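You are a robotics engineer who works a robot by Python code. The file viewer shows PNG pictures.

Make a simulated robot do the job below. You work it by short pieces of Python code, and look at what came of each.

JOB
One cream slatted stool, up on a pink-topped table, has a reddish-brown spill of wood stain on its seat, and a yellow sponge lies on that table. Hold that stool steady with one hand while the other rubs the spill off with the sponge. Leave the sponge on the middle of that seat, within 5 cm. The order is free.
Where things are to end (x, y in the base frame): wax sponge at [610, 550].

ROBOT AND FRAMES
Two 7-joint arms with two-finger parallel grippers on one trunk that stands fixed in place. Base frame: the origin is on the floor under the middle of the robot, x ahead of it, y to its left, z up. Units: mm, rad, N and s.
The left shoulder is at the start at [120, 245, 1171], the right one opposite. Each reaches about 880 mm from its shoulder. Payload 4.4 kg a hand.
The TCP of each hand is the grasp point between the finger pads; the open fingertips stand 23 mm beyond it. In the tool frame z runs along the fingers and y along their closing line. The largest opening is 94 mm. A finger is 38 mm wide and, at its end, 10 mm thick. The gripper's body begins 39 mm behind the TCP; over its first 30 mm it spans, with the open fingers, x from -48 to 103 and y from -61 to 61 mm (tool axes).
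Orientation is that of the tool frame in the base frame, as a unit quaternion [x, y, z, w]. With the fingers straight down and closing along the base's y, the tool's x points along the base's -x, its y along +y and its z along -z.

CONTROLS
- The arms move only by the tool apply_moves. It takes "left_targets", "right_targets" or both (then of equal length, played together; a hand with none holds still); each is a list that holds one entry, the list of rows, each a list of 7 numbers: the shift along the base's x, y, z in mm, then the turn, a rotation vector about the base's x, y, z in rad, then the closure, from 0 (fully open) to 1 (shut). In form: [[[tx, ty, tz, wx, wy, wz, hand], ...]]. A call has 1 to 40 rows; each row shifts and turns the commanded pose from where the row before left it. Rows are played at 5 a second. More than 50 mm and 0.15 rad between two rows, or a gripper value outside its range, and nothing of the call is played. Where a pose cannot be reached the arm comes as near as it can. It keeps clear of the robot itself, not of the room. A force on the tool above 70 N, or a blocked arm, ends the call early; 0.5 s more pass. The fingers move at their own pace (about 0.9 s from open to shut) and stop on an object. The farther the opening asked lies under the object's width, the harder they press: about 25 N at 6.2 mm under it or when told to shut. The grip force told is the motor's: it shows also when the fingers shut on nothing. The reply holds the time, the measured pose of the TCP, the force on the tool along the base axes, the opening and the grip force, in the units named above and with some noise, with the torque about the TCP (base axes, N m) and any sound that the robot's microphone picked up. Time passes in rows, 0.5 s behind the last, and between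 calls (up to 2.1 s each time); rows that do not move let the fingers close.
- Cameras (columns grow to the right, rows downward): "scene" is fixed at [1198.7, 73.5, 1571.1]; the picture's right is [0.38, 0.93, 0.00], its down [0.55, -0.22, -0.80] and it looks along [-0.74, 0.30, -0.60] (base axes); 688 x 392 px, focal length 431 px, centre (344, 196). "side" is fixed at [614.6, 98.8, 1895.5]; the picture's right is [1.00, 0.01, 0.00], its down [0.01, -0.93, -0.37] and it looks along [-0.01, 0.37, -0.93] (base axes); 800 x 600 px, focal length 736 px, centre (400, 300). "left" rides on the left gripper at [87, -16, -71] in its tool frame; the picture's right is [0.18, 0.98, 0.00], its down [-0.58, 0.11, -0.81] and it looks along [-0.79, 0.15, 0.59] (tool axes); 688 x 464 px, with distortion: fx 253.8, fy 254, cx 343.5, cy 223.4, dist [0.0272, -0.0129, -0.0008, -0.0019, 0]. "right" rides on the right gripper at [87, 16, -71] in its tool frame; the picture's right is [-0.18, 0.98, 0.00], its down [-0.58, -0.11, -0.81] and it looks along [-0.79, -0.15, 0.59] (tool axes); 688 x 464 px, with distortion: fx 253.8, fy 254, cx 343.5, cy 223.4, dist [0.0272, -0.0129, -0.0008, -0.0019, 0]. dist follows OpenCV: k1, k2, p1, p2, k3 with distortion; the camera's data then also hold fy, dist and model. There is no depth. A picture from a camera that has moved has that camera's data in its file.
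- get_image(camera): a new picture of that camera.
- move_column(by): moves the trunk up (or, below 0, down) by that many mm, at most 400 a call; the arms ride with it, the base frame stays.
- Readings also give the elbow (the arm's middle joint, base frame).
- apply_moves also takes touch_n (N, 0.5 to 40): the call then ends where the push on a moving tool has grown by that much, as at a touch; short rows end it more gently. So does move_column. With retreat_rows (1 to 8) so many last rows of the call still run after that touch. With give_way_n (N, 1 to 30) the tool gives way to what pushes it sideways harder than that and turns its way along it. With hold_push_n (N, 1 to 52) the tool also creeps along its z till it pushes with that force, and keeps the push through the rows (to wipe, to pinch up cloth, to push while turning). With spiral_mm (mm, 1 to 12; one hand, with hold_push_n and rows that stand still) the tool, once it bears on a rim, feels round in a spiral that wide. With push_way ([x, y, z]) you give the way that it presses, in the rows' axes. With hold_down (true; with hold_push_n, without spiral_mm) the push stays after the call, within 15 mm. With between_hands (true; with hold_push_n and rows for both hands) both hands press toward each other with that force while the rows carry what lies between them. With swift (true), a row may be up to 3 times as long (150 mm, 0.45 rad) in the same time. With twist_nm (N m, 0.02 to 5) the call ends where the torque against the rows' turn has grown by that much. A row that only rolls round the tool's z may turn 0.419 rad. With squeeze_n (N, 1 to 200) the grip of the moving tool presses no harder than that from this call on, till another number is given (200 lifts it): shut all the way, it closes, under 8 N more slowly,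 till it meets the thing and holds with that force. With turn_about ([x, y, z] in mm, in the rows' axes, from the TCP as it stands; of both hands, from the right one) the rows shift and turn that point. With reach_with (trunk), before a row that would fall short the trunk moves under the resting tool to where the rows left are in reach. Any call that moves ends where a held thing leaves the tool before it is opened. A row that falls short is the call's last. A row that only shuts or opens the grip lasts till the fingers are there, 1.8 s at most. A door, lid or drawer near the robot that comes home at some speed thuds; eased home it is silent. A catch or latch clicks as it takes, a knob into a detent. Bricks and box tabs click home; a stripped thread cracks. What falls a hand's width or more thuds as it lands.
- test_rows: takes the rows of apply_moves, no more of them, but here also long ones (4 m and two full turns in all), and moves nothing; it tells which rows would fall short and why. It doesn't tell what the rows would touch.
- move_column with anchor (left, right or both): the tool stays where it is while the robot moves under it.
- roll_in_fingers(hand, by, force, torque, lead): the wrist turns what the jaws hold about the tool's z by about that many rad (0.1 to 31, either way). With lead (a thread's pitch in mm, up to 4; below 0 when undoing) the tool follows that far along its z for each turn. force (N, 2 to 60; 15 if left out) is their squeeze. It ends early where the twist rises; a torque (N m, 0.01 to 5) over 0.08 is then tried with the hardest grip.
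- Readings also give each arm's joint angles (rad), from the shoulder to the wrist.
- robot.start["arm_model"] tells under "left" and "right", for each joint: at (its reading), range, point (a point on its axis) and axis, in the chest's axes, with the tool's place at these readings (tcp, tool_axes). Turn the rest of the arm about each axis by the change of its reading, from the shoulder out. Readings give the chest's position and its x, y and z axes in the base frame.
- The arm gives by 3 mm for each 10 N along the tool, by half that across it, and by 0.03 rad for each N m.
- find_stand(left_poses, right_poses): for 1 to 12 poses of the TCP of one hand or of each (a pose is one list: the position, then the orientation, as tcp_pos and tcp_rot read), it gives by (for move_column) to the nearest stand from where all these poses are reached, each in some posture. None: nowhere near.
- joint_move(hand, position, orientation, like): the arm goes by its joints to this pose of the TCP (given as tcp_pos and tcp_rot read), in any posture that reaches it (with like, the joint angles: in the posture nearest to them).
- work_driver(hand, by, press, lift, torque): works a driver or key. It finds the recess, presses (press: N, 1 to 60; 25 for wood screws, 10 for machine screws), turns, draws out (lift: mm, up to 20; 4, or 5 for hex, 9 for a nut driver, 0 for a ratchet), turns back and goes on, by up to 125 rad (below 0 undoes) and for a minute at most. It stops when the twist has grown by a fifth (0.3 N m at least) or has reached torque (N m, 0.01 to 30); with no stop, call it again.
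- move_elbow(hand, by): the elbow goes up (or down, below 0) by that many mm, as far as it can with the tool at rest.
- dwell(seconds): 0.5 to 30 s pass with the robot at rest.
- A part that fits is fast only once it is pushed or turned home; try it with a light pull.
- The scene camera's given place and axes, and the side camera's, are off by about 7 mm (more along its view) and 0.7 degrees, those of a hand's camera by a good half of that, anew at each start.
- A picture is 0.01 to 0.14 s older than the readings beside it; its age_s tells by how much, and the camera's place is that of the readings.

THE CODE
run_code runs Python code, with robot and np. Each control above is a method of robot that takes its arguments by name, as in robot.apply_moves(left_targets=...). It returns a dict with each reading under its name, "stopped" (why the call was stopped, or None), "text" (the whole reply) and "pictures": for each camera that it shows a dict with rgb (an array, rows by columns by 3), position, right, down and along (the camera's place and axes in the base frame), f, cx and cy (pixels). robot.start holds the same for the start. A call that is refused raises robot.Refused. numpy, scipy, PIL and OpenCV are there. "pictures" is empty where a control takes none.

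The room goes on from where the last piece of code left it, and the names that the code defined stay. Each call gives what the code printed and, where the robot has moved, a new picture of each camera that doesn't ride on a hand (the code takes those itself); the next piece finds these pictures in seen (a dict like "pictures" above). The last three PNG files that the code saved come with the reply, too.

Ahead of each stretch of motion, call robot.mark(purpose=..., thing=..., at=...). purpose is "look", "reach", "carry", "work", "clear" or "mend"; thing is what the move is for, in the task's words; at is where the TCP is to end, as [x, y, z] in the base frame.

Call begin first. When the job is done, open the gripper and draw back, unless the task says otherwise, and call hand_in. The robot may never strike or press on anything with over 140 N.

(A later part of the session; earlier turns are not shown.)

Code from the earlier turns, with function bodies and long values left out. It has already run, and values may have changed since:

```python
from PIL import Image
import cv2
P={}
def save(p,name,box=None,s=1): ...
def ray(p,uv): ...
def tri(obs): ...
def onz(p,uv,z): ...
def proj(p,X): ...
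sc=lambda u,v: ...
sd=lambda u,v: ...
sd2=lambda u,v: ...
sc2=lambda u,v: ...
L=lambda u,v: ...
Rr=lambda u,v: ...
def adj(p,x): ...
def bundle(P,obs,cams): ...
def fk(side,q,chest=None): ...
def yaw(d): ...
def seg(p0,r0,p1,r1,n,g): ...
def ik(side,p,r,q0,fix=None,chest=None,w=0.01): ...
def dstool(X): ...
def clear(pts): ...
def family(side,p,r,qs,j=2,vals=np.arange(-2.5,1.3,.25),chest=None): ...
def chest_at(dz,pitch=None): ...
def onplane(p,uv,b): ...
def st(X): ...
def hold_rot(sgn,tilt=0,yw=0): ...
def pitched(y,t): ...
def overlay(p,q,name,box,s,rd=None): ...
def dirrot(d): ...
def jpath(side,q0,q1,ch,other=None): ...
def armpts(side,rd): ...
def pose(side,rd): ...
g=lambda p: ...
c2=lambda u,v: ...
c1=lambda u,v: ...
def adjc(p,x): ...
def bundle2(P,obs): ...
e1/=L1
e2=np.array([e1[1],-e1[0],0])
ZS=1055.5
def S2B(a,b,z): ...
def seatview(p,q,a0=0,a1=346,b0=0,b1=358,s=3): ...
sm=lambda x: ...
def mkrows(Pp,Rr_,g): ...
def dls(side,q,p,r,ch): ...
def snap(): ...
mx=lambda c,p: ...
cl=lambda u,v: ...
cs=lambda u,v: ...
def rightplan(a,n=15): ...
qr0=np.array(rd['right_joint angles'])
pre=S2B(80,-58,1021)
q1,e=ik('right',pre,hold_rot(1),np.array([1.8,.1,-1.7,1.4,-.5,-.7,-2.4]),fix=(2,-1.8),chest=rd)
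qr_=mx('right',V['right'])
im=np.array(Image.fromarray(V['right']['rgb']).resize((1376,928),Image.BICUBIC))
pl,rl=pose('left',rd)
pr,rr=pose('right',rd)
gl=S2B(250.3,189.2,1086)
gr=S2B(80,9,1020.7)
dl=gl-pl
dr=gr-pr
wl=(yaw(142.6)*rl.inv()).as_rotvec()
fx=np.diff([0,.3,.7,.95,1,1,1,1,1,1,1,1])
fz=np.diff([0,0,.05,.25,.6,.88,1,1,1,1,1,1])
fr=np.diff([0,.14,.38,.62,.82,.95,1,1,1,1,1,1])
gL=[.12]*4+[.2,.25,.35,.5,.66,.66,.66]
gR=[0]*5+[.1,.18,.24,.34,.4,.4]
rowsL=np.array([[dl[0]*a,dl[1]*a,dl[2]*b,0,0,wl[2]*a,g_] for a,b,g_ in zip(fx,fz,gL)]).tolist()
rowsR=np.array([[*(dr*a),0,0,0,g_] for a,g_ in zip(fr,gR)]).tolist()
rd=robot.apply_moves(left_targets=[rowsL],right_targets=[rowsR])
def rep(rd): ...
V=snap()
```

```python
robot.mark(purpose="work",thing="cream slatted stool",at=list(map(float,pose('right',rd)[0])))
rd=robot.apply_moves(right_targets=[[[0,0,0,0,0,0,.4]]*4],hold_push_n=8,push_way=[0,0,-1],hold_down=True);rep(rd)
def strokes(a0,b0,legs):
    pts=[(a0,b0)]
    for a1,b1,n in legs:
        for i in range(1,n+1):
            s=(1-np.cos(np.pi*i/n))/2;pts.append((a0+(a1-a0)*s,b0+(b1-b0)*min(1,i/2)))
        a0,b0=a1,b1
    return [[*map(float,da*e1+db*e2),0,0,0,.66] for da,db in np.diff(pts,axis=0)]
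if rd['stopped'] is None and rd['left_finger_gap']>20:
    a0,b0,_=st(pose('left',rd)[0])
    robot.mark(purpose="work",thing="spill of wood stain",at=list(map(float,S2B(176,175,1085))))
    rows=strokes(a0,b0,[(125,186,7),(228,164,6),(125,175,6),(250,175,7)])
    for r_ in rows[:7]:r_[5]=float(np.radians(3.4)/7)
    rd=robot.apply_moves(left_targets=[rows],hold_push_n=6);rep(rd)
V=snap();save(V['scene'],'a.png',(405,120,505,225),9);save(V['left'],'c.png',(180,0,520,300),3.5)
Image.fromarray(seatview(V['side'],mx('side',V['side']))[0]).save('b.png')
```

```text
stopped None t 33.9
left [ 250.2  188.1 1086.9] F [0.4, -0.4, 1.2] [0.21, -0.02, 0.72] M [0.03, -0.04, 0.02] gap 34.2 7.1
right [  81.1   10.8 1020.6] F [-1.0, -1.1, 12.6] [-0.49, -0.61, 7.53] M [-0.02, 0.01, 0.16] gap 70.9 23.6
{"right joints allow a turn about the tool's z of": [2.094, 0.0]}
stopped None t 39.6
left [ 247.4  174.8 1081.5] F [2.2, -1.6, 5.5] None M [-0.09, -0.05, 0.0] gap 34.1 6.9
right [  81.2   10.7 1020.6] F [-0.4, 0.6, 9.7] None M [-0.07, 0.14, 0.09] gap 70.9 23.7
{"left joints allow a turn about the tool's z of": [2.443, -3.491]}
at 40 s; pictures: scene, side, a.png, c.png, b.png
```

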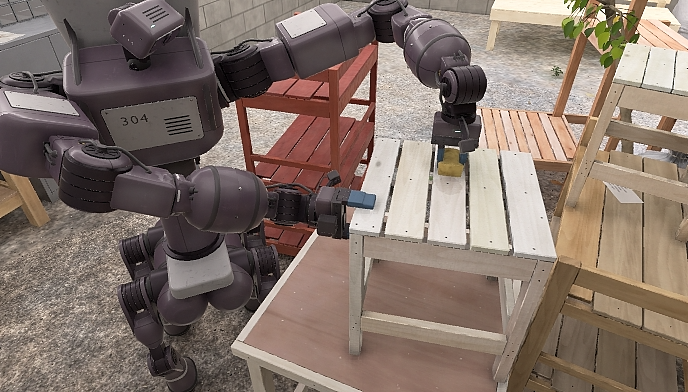

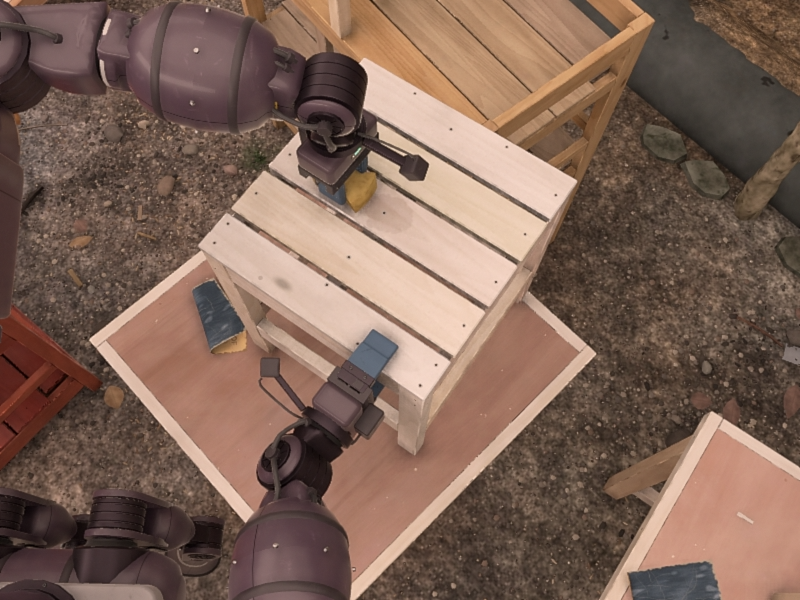

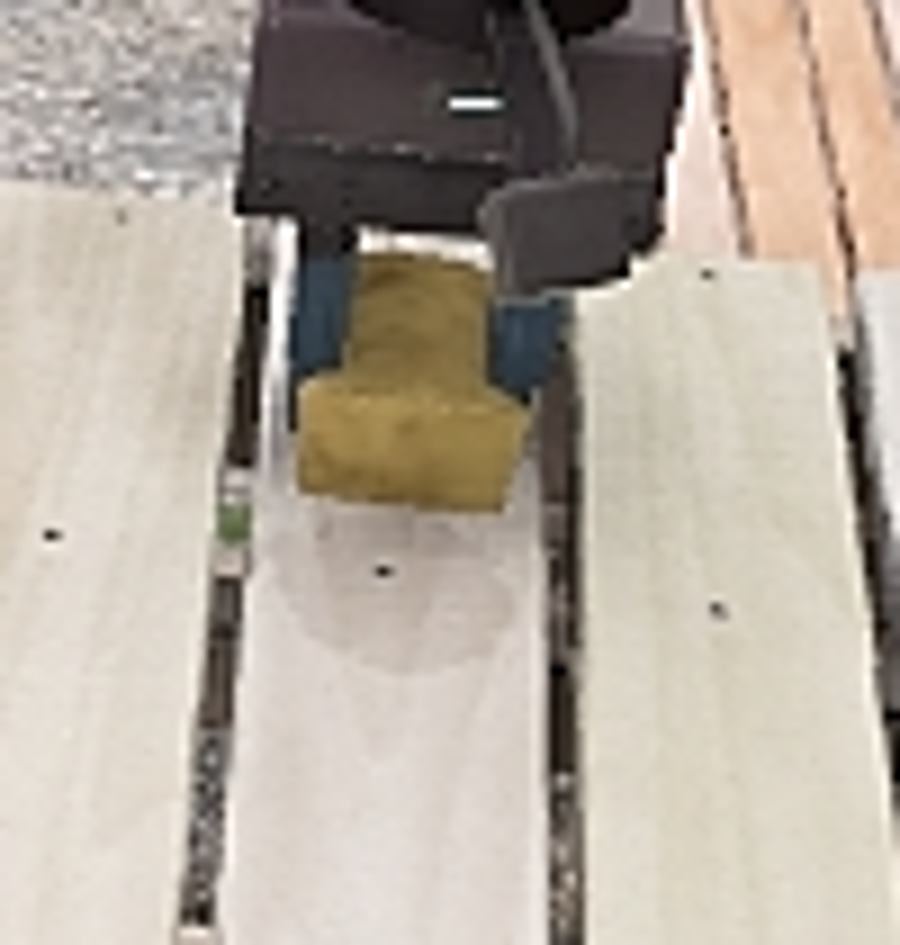

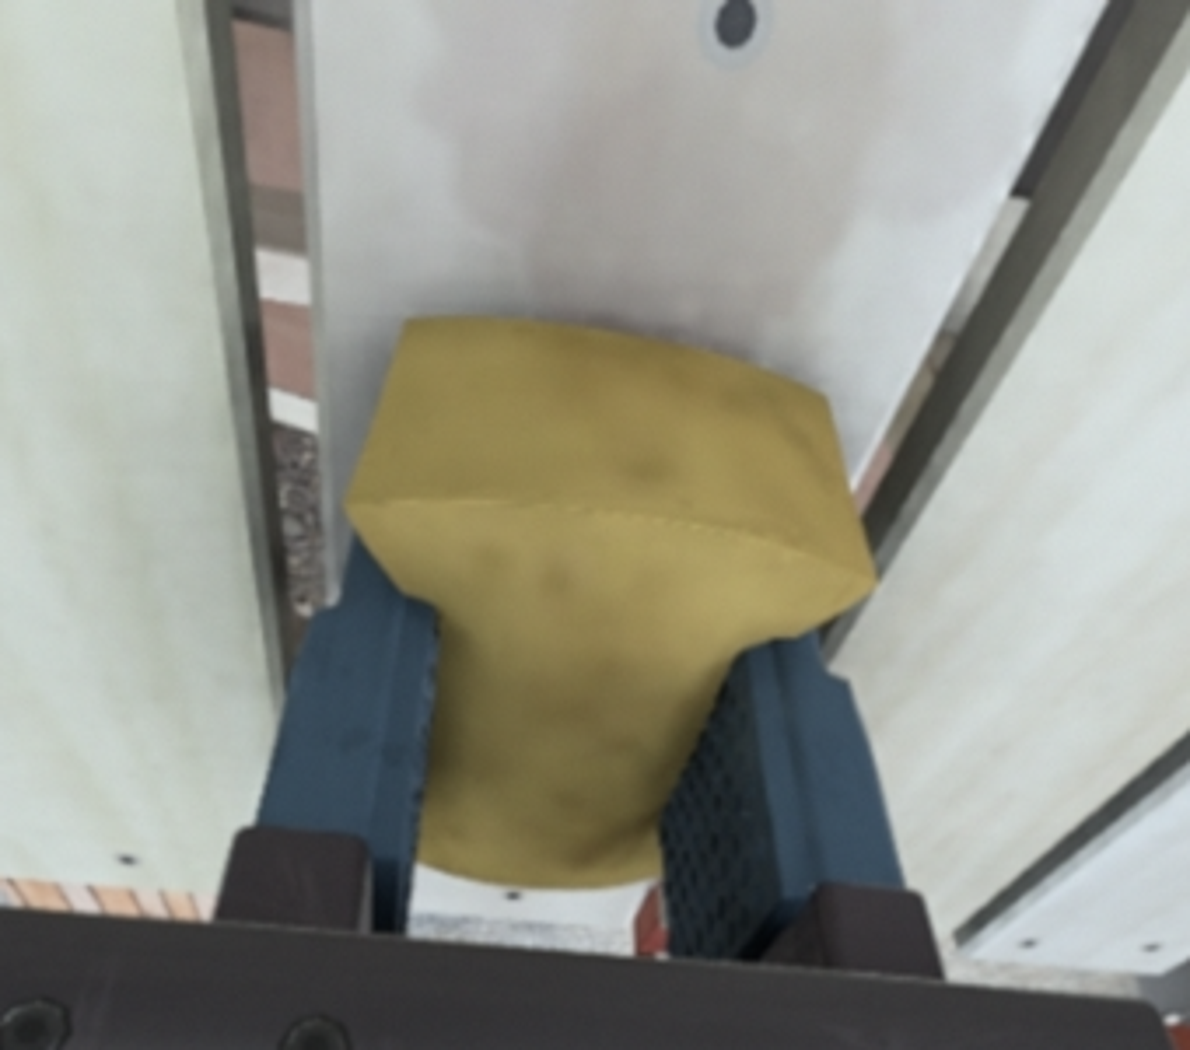

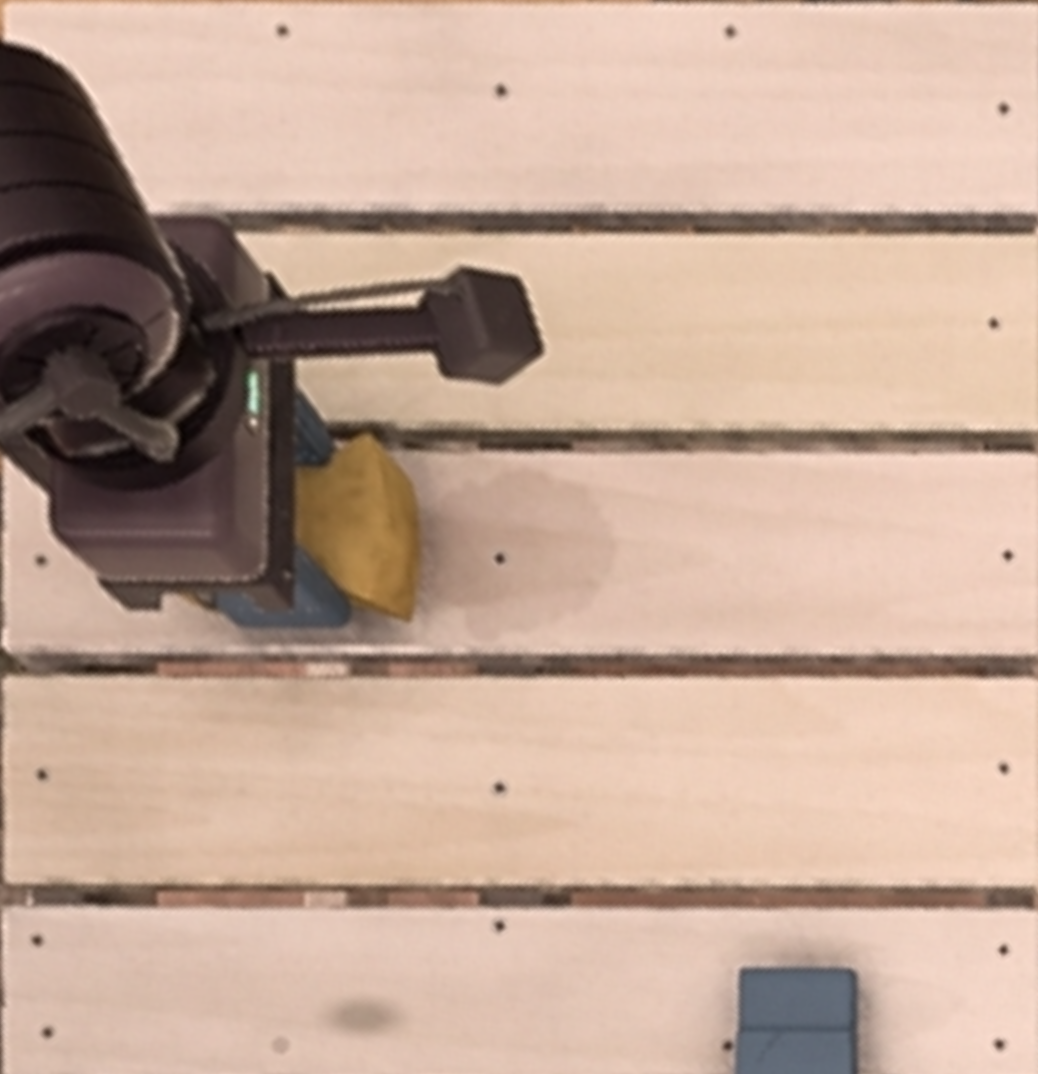

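```python
a0,b0,_=st(pose('left',rd)[0]);a0=250
robot.mark(purpose="work",thing="spill of wood stain",at=list(map(float,S2B(95,175,1082))))
rows=strokes(a0,b0,[(125,185,6),(232,164,5),(125,174,5),(232,185,5),(125,164,5),(232,175,5),(95,175,7)])
for r_ in rows:r_[6]=.72
rd=robot.apply_moves(left_targets=[rows],hold_push_n=6.5);rep(rd)
V=snap();save(V['scene'],'a.png',(405,120,505,225),9);save(V['left'],'c.png',(180,0,520,300),3.5)
Image.fromarray(seatview(V['side'],mx('side',V['side']))[0]).save('b.png')
```

```text
stopped None t 47.7
left [  94.9  175.8 1079.8] F [-3.0, 2.2, 5.7] None M [0.05, 0.07, 0.03] gap 28.5 9.5
right [  81.2   10.7 1020.6] F [0.2, 0.0, 8.7] None M [-0.08, 0.13, 0.06] gap 70.9 23.2
{"left joints allow a turn about the tool's z of": [2.618, -3.316]}
at 48 s; pictures: scene, side, a.png, c.png, b.png
```

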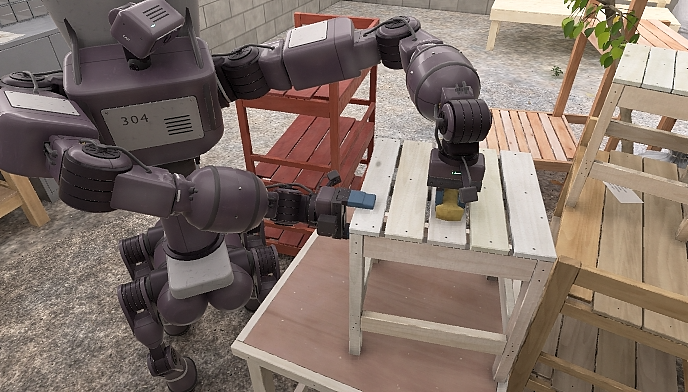

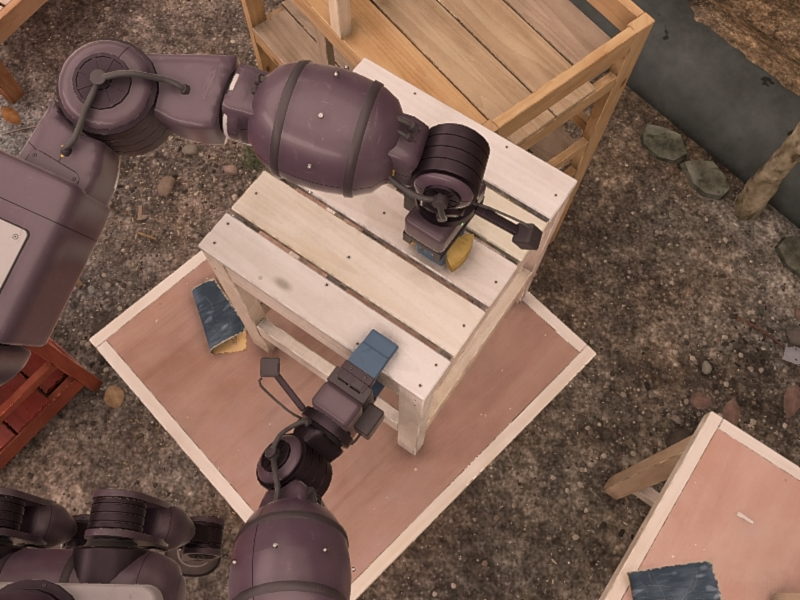

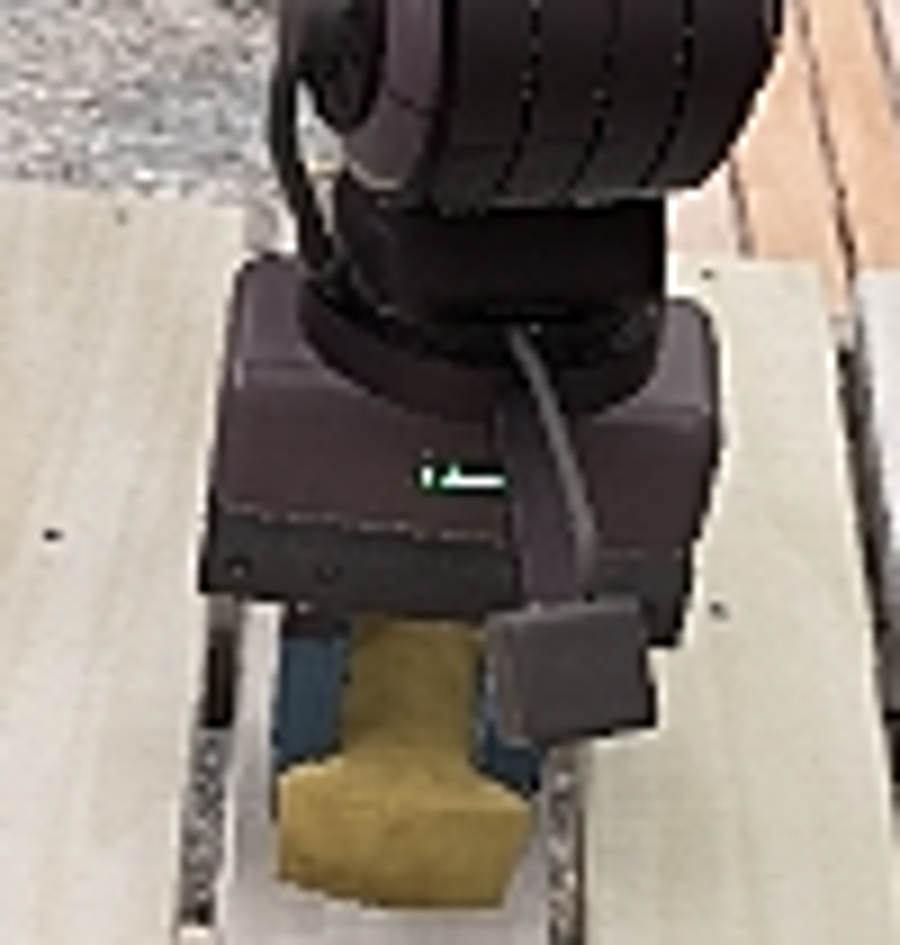

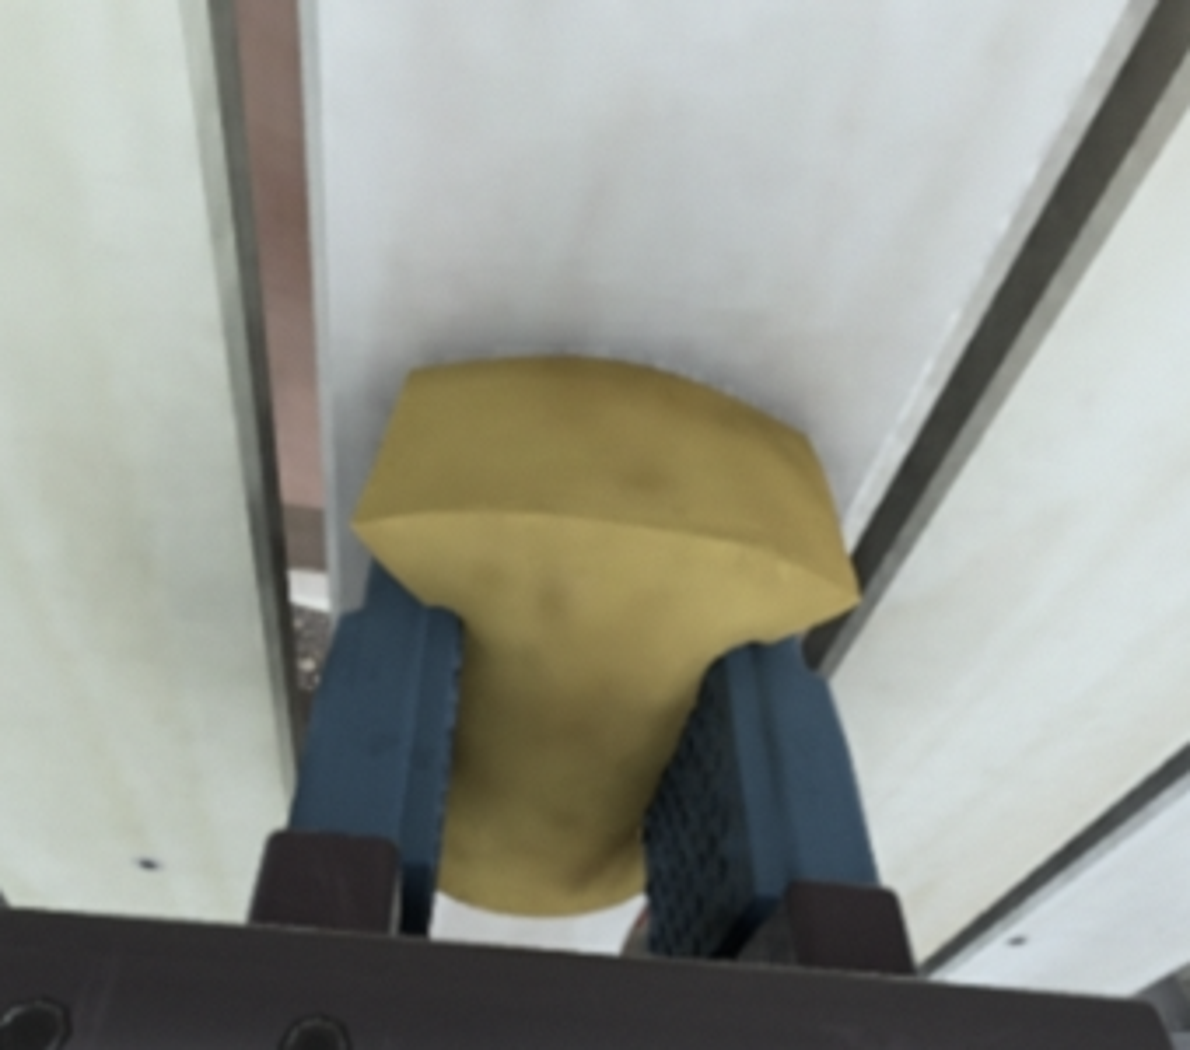

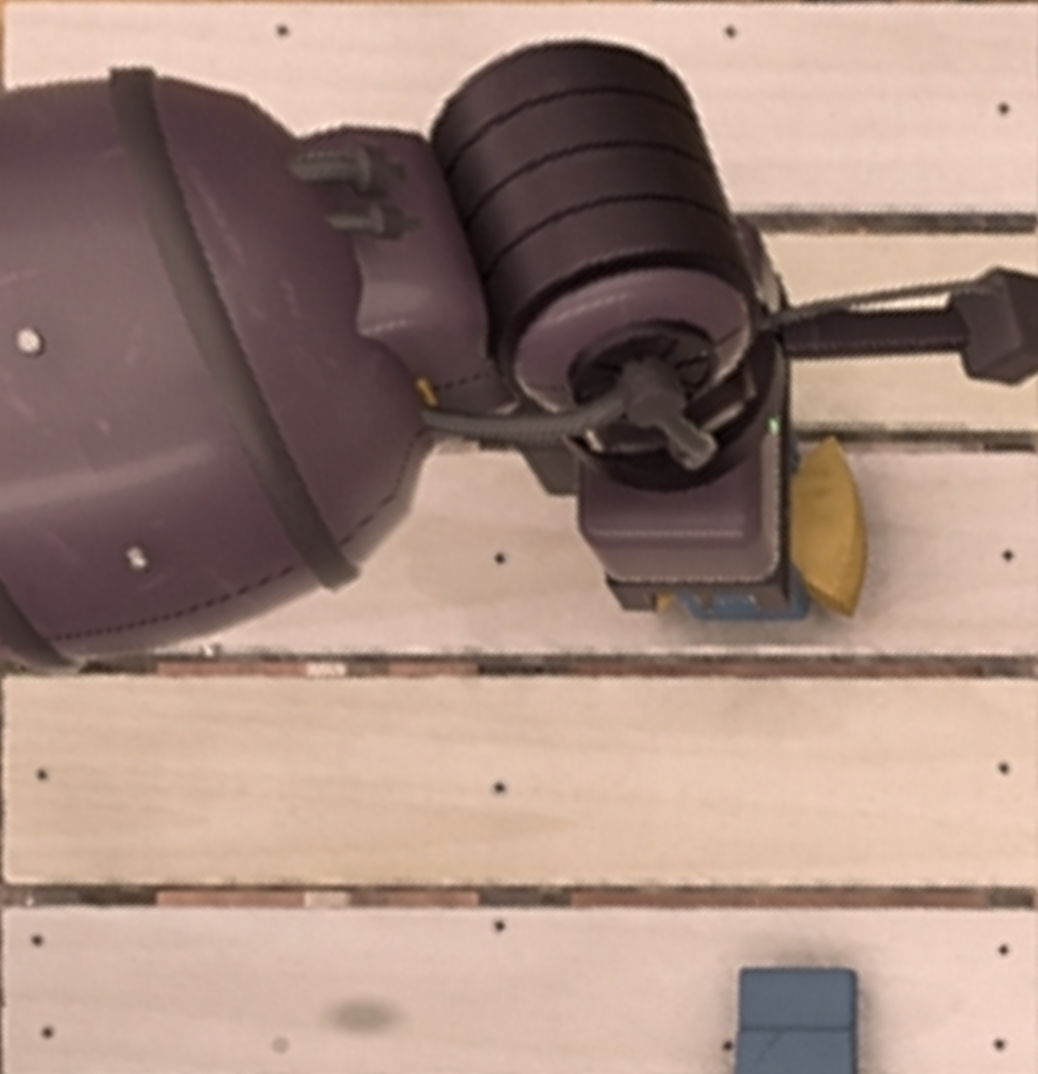

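```python
def avg(c,n=6):
    ps=[robot.get_image(camera=c)['pictures'][c] for _ in range(n)];p=dict(ps[0]);p['rgb']=np.mean([x['rgb'] for x in ps],0).astype(np.float32);return p
def enh(p):
    im=seatview(dict(p,rgb=p['rgb'].astype(np.float32)),mx('side',p),60,300,125,225,5)[0]
    g_=np.clip((im[...,1]-150)*4,0,255);rg=cv2.GaussianBlur(im[...,0]/np.maximum(im[...,1],1),(0,0),4)
    print([round(float(rg[250,int((300-a)*5)]),3) for a in range(150,230,10)])
    return np.vstack([g_,np.clip((rg-1.08)*1800,0,255)]).astype(np.uint8)
Image.fromarray(enh(avg('side'))).save('a.png');Image.fromarray(enh(P['side'])).save('b.png')
```

```text
[1.196, 1.193, 1.19, 1.172, 1.183, 1.181, 1.175, 1.173]
[1.314, 1.376, 1.392, 1.407, 1.386, 1.339, 1.163, 1.166]
at 48 s; pictures: a.png, b.png
```

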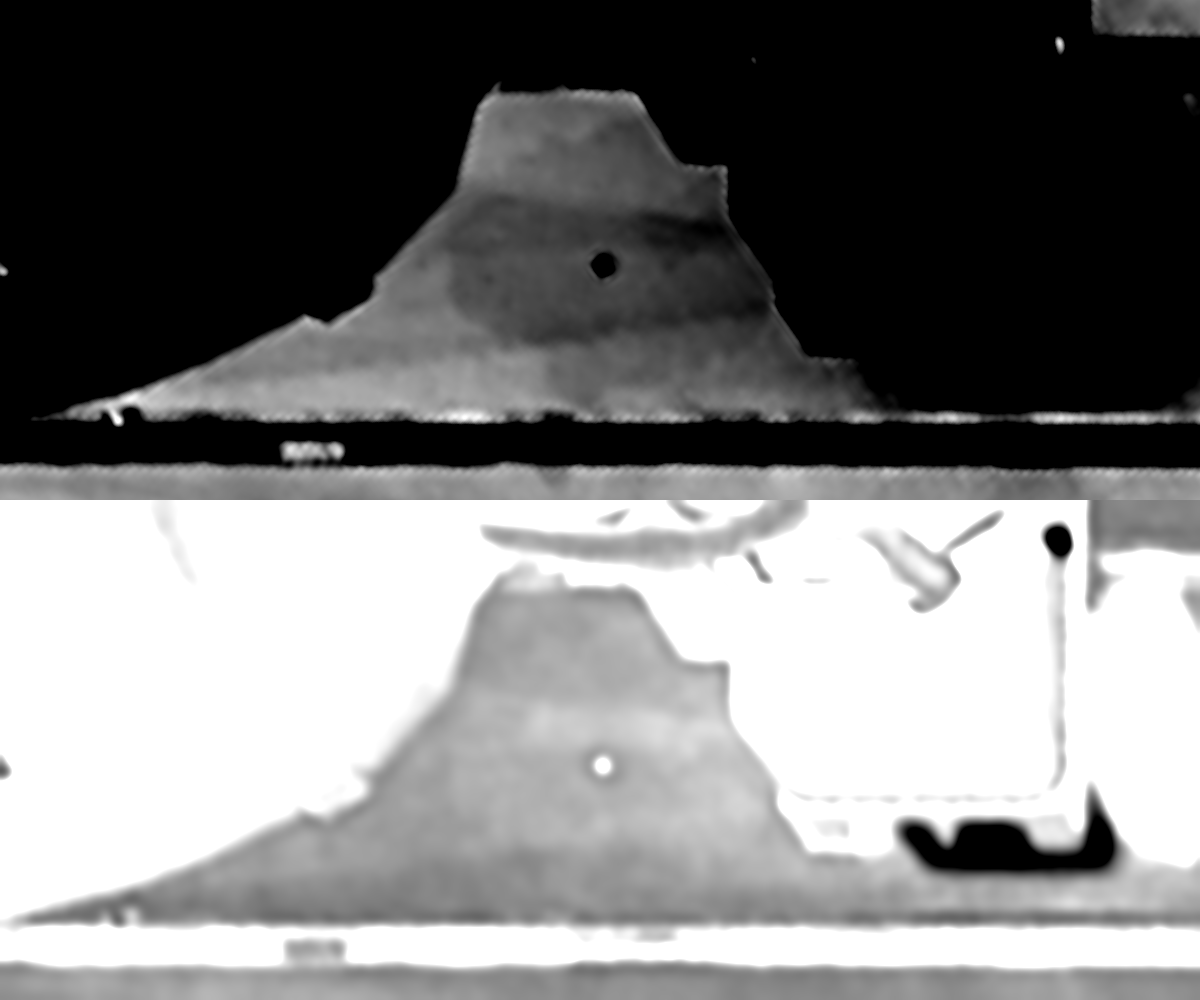

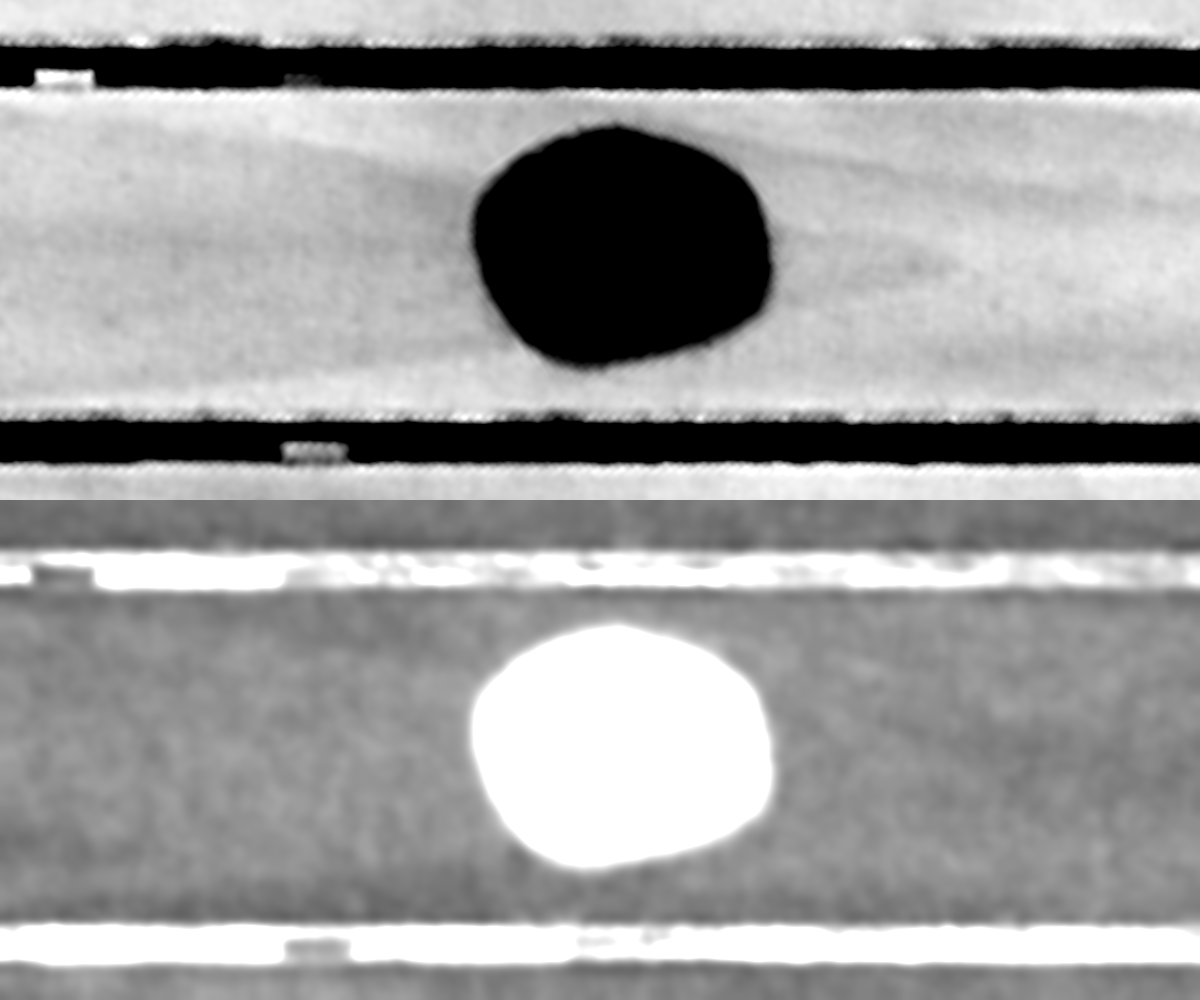

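```python
robot.mark(purpose="work",thing="spill of wood stain",at=list(map(float,S2B(262,175,1081))))
rows=strokes(95,175,[(228,166,6),(125,185,5),(228,175,5),(125,163,5),(262,177,7)])
for r_ in rows:r_[6]=.76
rd=robot.apply_moves(left_targets=[rows],hold_push_n=6);rep(rd)
V=snap();save(V['scene'],'a.png',(405,120,505,225),9);save(V['left'],'c.png',(180,0,520,300),3.5)
Image.fromarray(enh(avg('side'))).save('b.png')
```

```text
stopped None t 53.7
left [ 259.1  176.6 1081. ] F [3.1, -2.4, 6.2] None M [-0.06, -0.07, -0.02] gap 25.8 11.4
right [  81.2   10.7 1020.6] F [-0.7, 1.3, 9.1] None M [-0.21, 0.16, -0.14] gap 70.9 23.5
{"left joints allow a turn about the tool's z of": [2.443, -3.491]}
[1.167, 1.173, 1.179, 1.166, 1.18, 1.194, 1.193, 1.389]
at 54 s; pictures: scene, side, a.png, c.png, b.png
```

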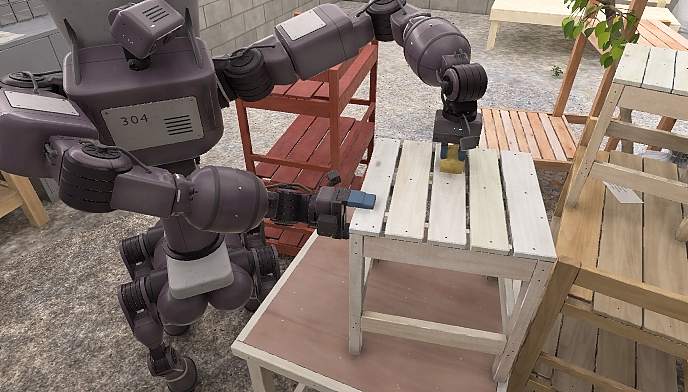

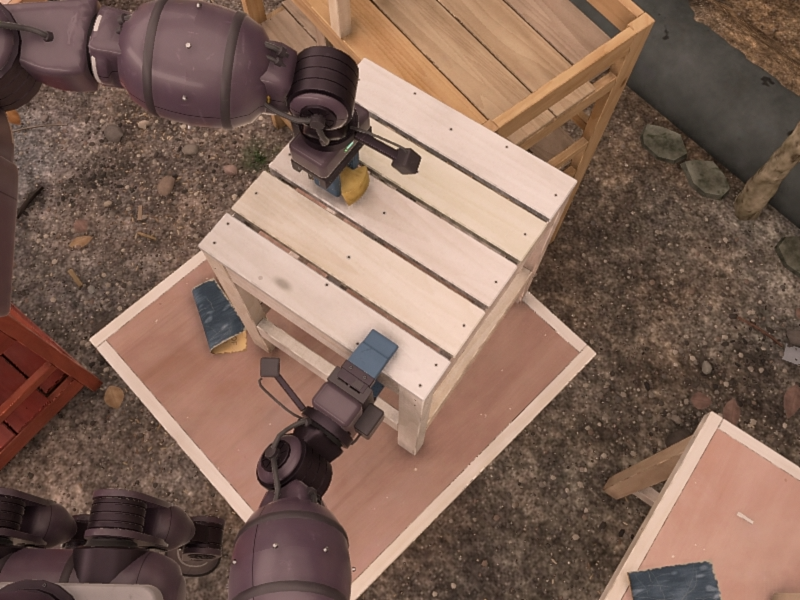

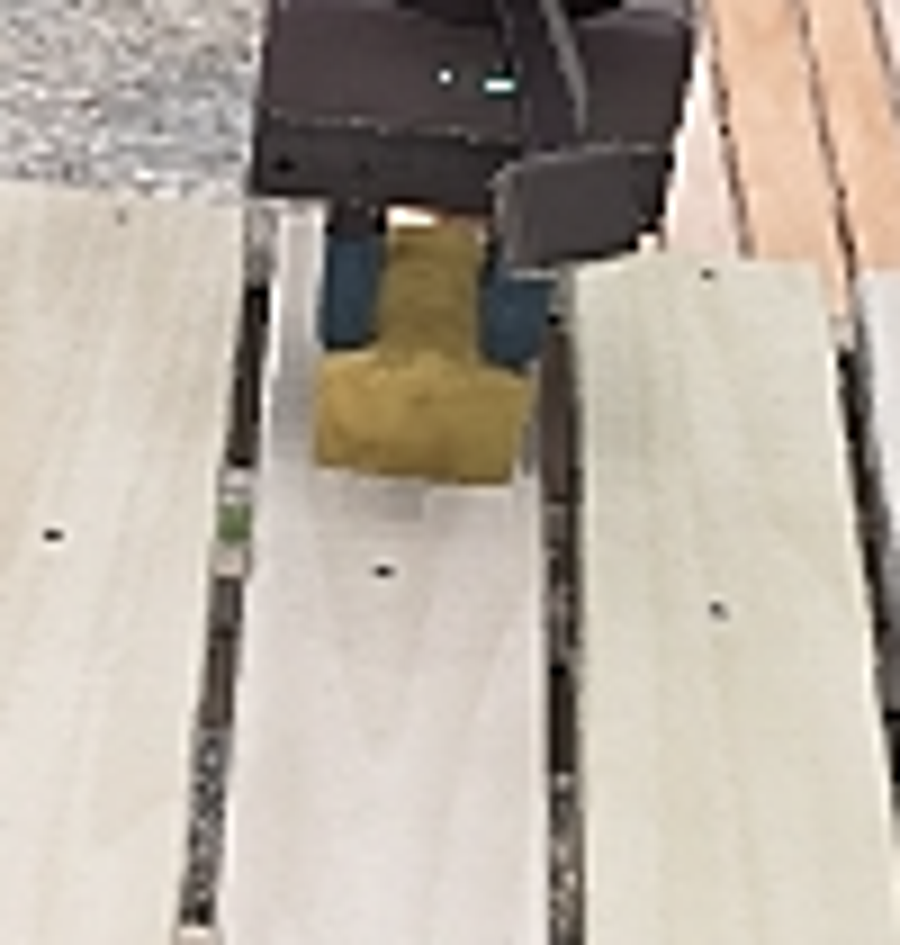

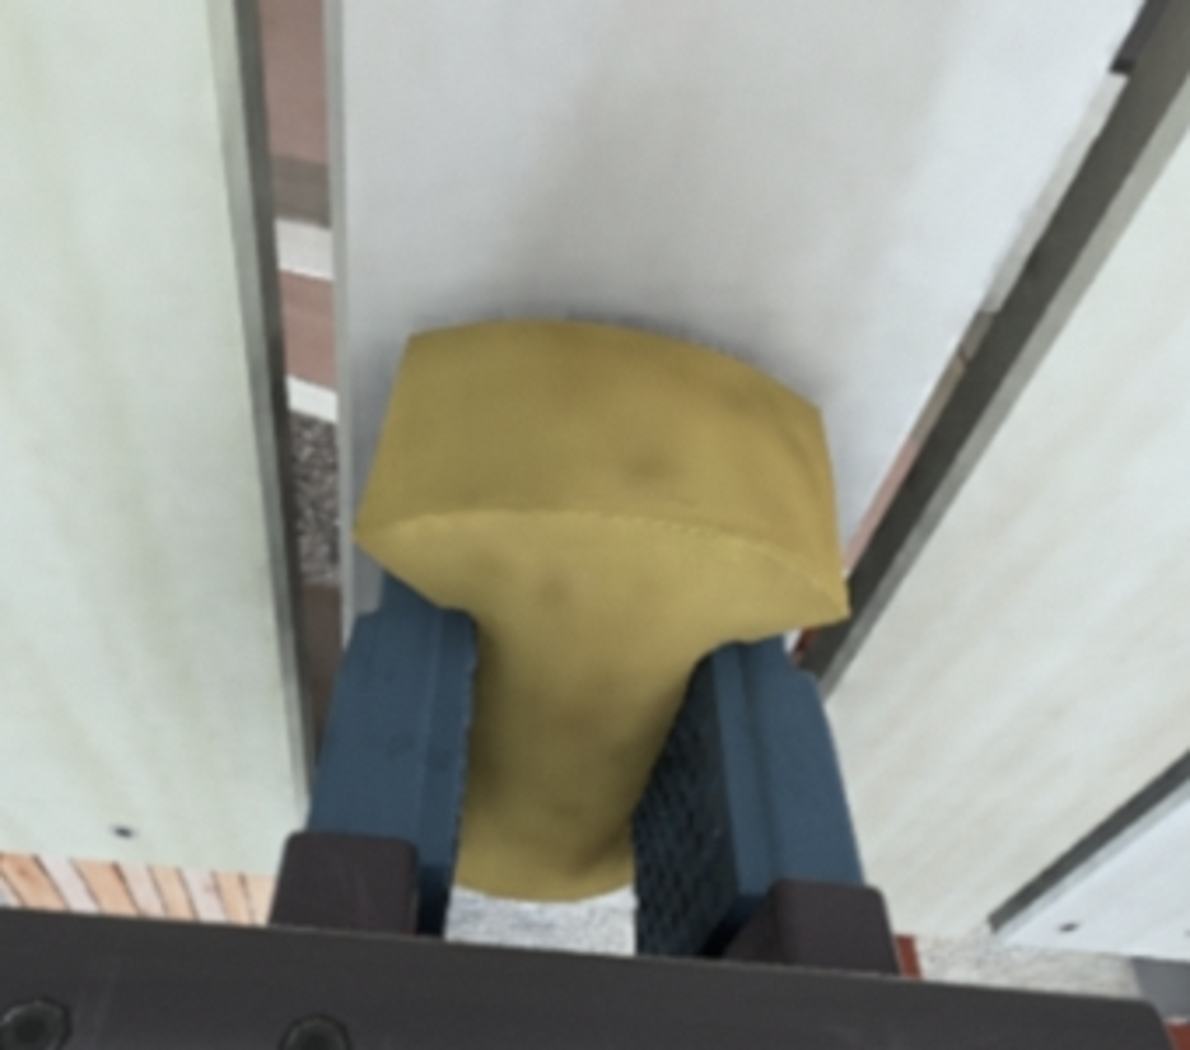

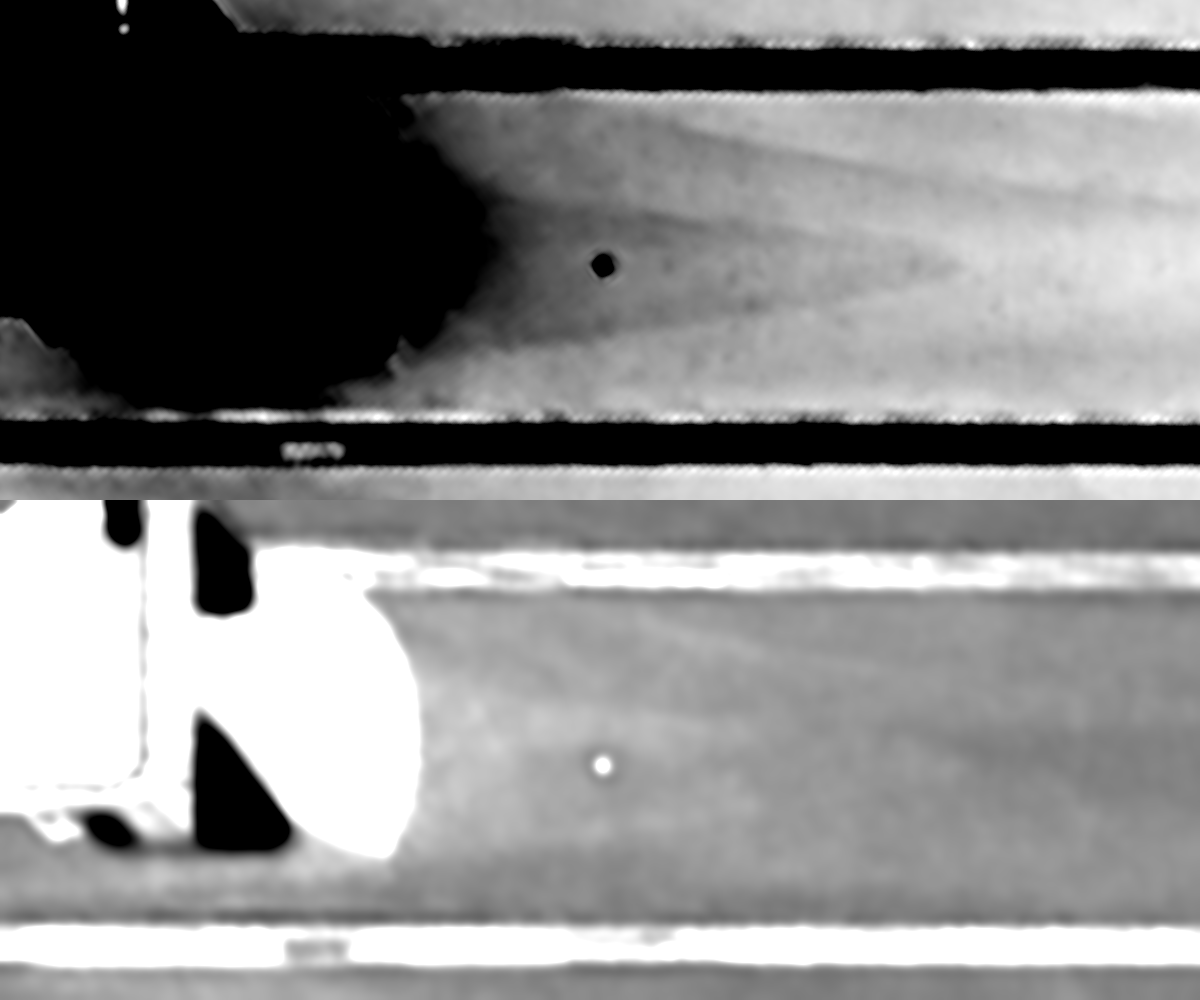

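```python
robot.mark(purpose="carry",thing="yellow sponge",at=list(map(float,S2B(171,180,1086))))
rows=strokes(262,177,[(171,180,6)])
for r_,dz in zip(rows,(0,0,0,1,2.5,3)):r_[6]=.76;r_[2]=dz
rd=robot.apply_moves(left_targets=[rows]);rep(rd)
if rd['stopped'] is None:
    pl,_=pose('left',rd)
    robot.mark(purpose="clear",thing="yellow sponge and cream slatted stool",at=list(map(float,pl+[-50,-15,130])))
    Z=[0,0,0]
    rowsL=[[*Z,*Z,g_] for g_ in(.6,.42,.2,.15,.15)]+[[x,y,z,*Z,.15] for x,y,z in((0,0,8),(0,0,18),(0,0,26),(-6,-2,28),(-14,-4,24),(-16,-5,16),(-10,-3,8),(-4,-1,2))]
    rowsR=[[*Z,*Z,g_] for g_ in(.4,.4,.4,.4,.15,0,0,0)]+[[*map(float,-e2*s),*Z,0] for s in(12,26,32,26,14)]
    tt=robot.test_rows(left_targets=[rowsL],right_targets=[rowsR])['text'];print(tt)
    if 'every row' in tt:
        rd=robot.apply_moves(left_targets=[rowsL],right_targets=[rowsR]);rep(rd)
V=snap();save(V['scene'],'a.png',(340,100,570,280),5);save(V['left'],'c.png',None,1.5)
Image.fromarray(seatview(V['side'],mx('side',V['side']))[0]).save('b.png')
```

```text
stopped None t 55.8
left [ 171.6  178.3 1085.4] F [0.0, -0.4, 2.3] None M [0.01, 0.01, 0.0] gap 25.6 11.6
right [  81.2   10.7 1020.6] F [-0.4, 0.3, 8.5] None M [-0.15, 0.14, -0.07] gap 70.9 23.9
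{"left joints allow a turn about the tool's z of": [2.618, -3.316]}
every row is in reach
stopped None t 60.5
left [ 204.2  140.8 1213.4] F [0.3, -0.5, 0.6] None M [0.0, -0.01, 0.0] gap 79.4 0.0
right [  79.7  -99.  1014.2] F [0.5, -0.6, 0.5] None M [0.02, -0.02, 0.03] gap 94.2 0.0
{"left joints allow a turn about the tool's z of": [2.618, -3.316], "right joints allow a turn about the tool's z of": [2.793, -0.524]}
at 60 s; pictures: scene, side, a.png, c.png, b.png
```

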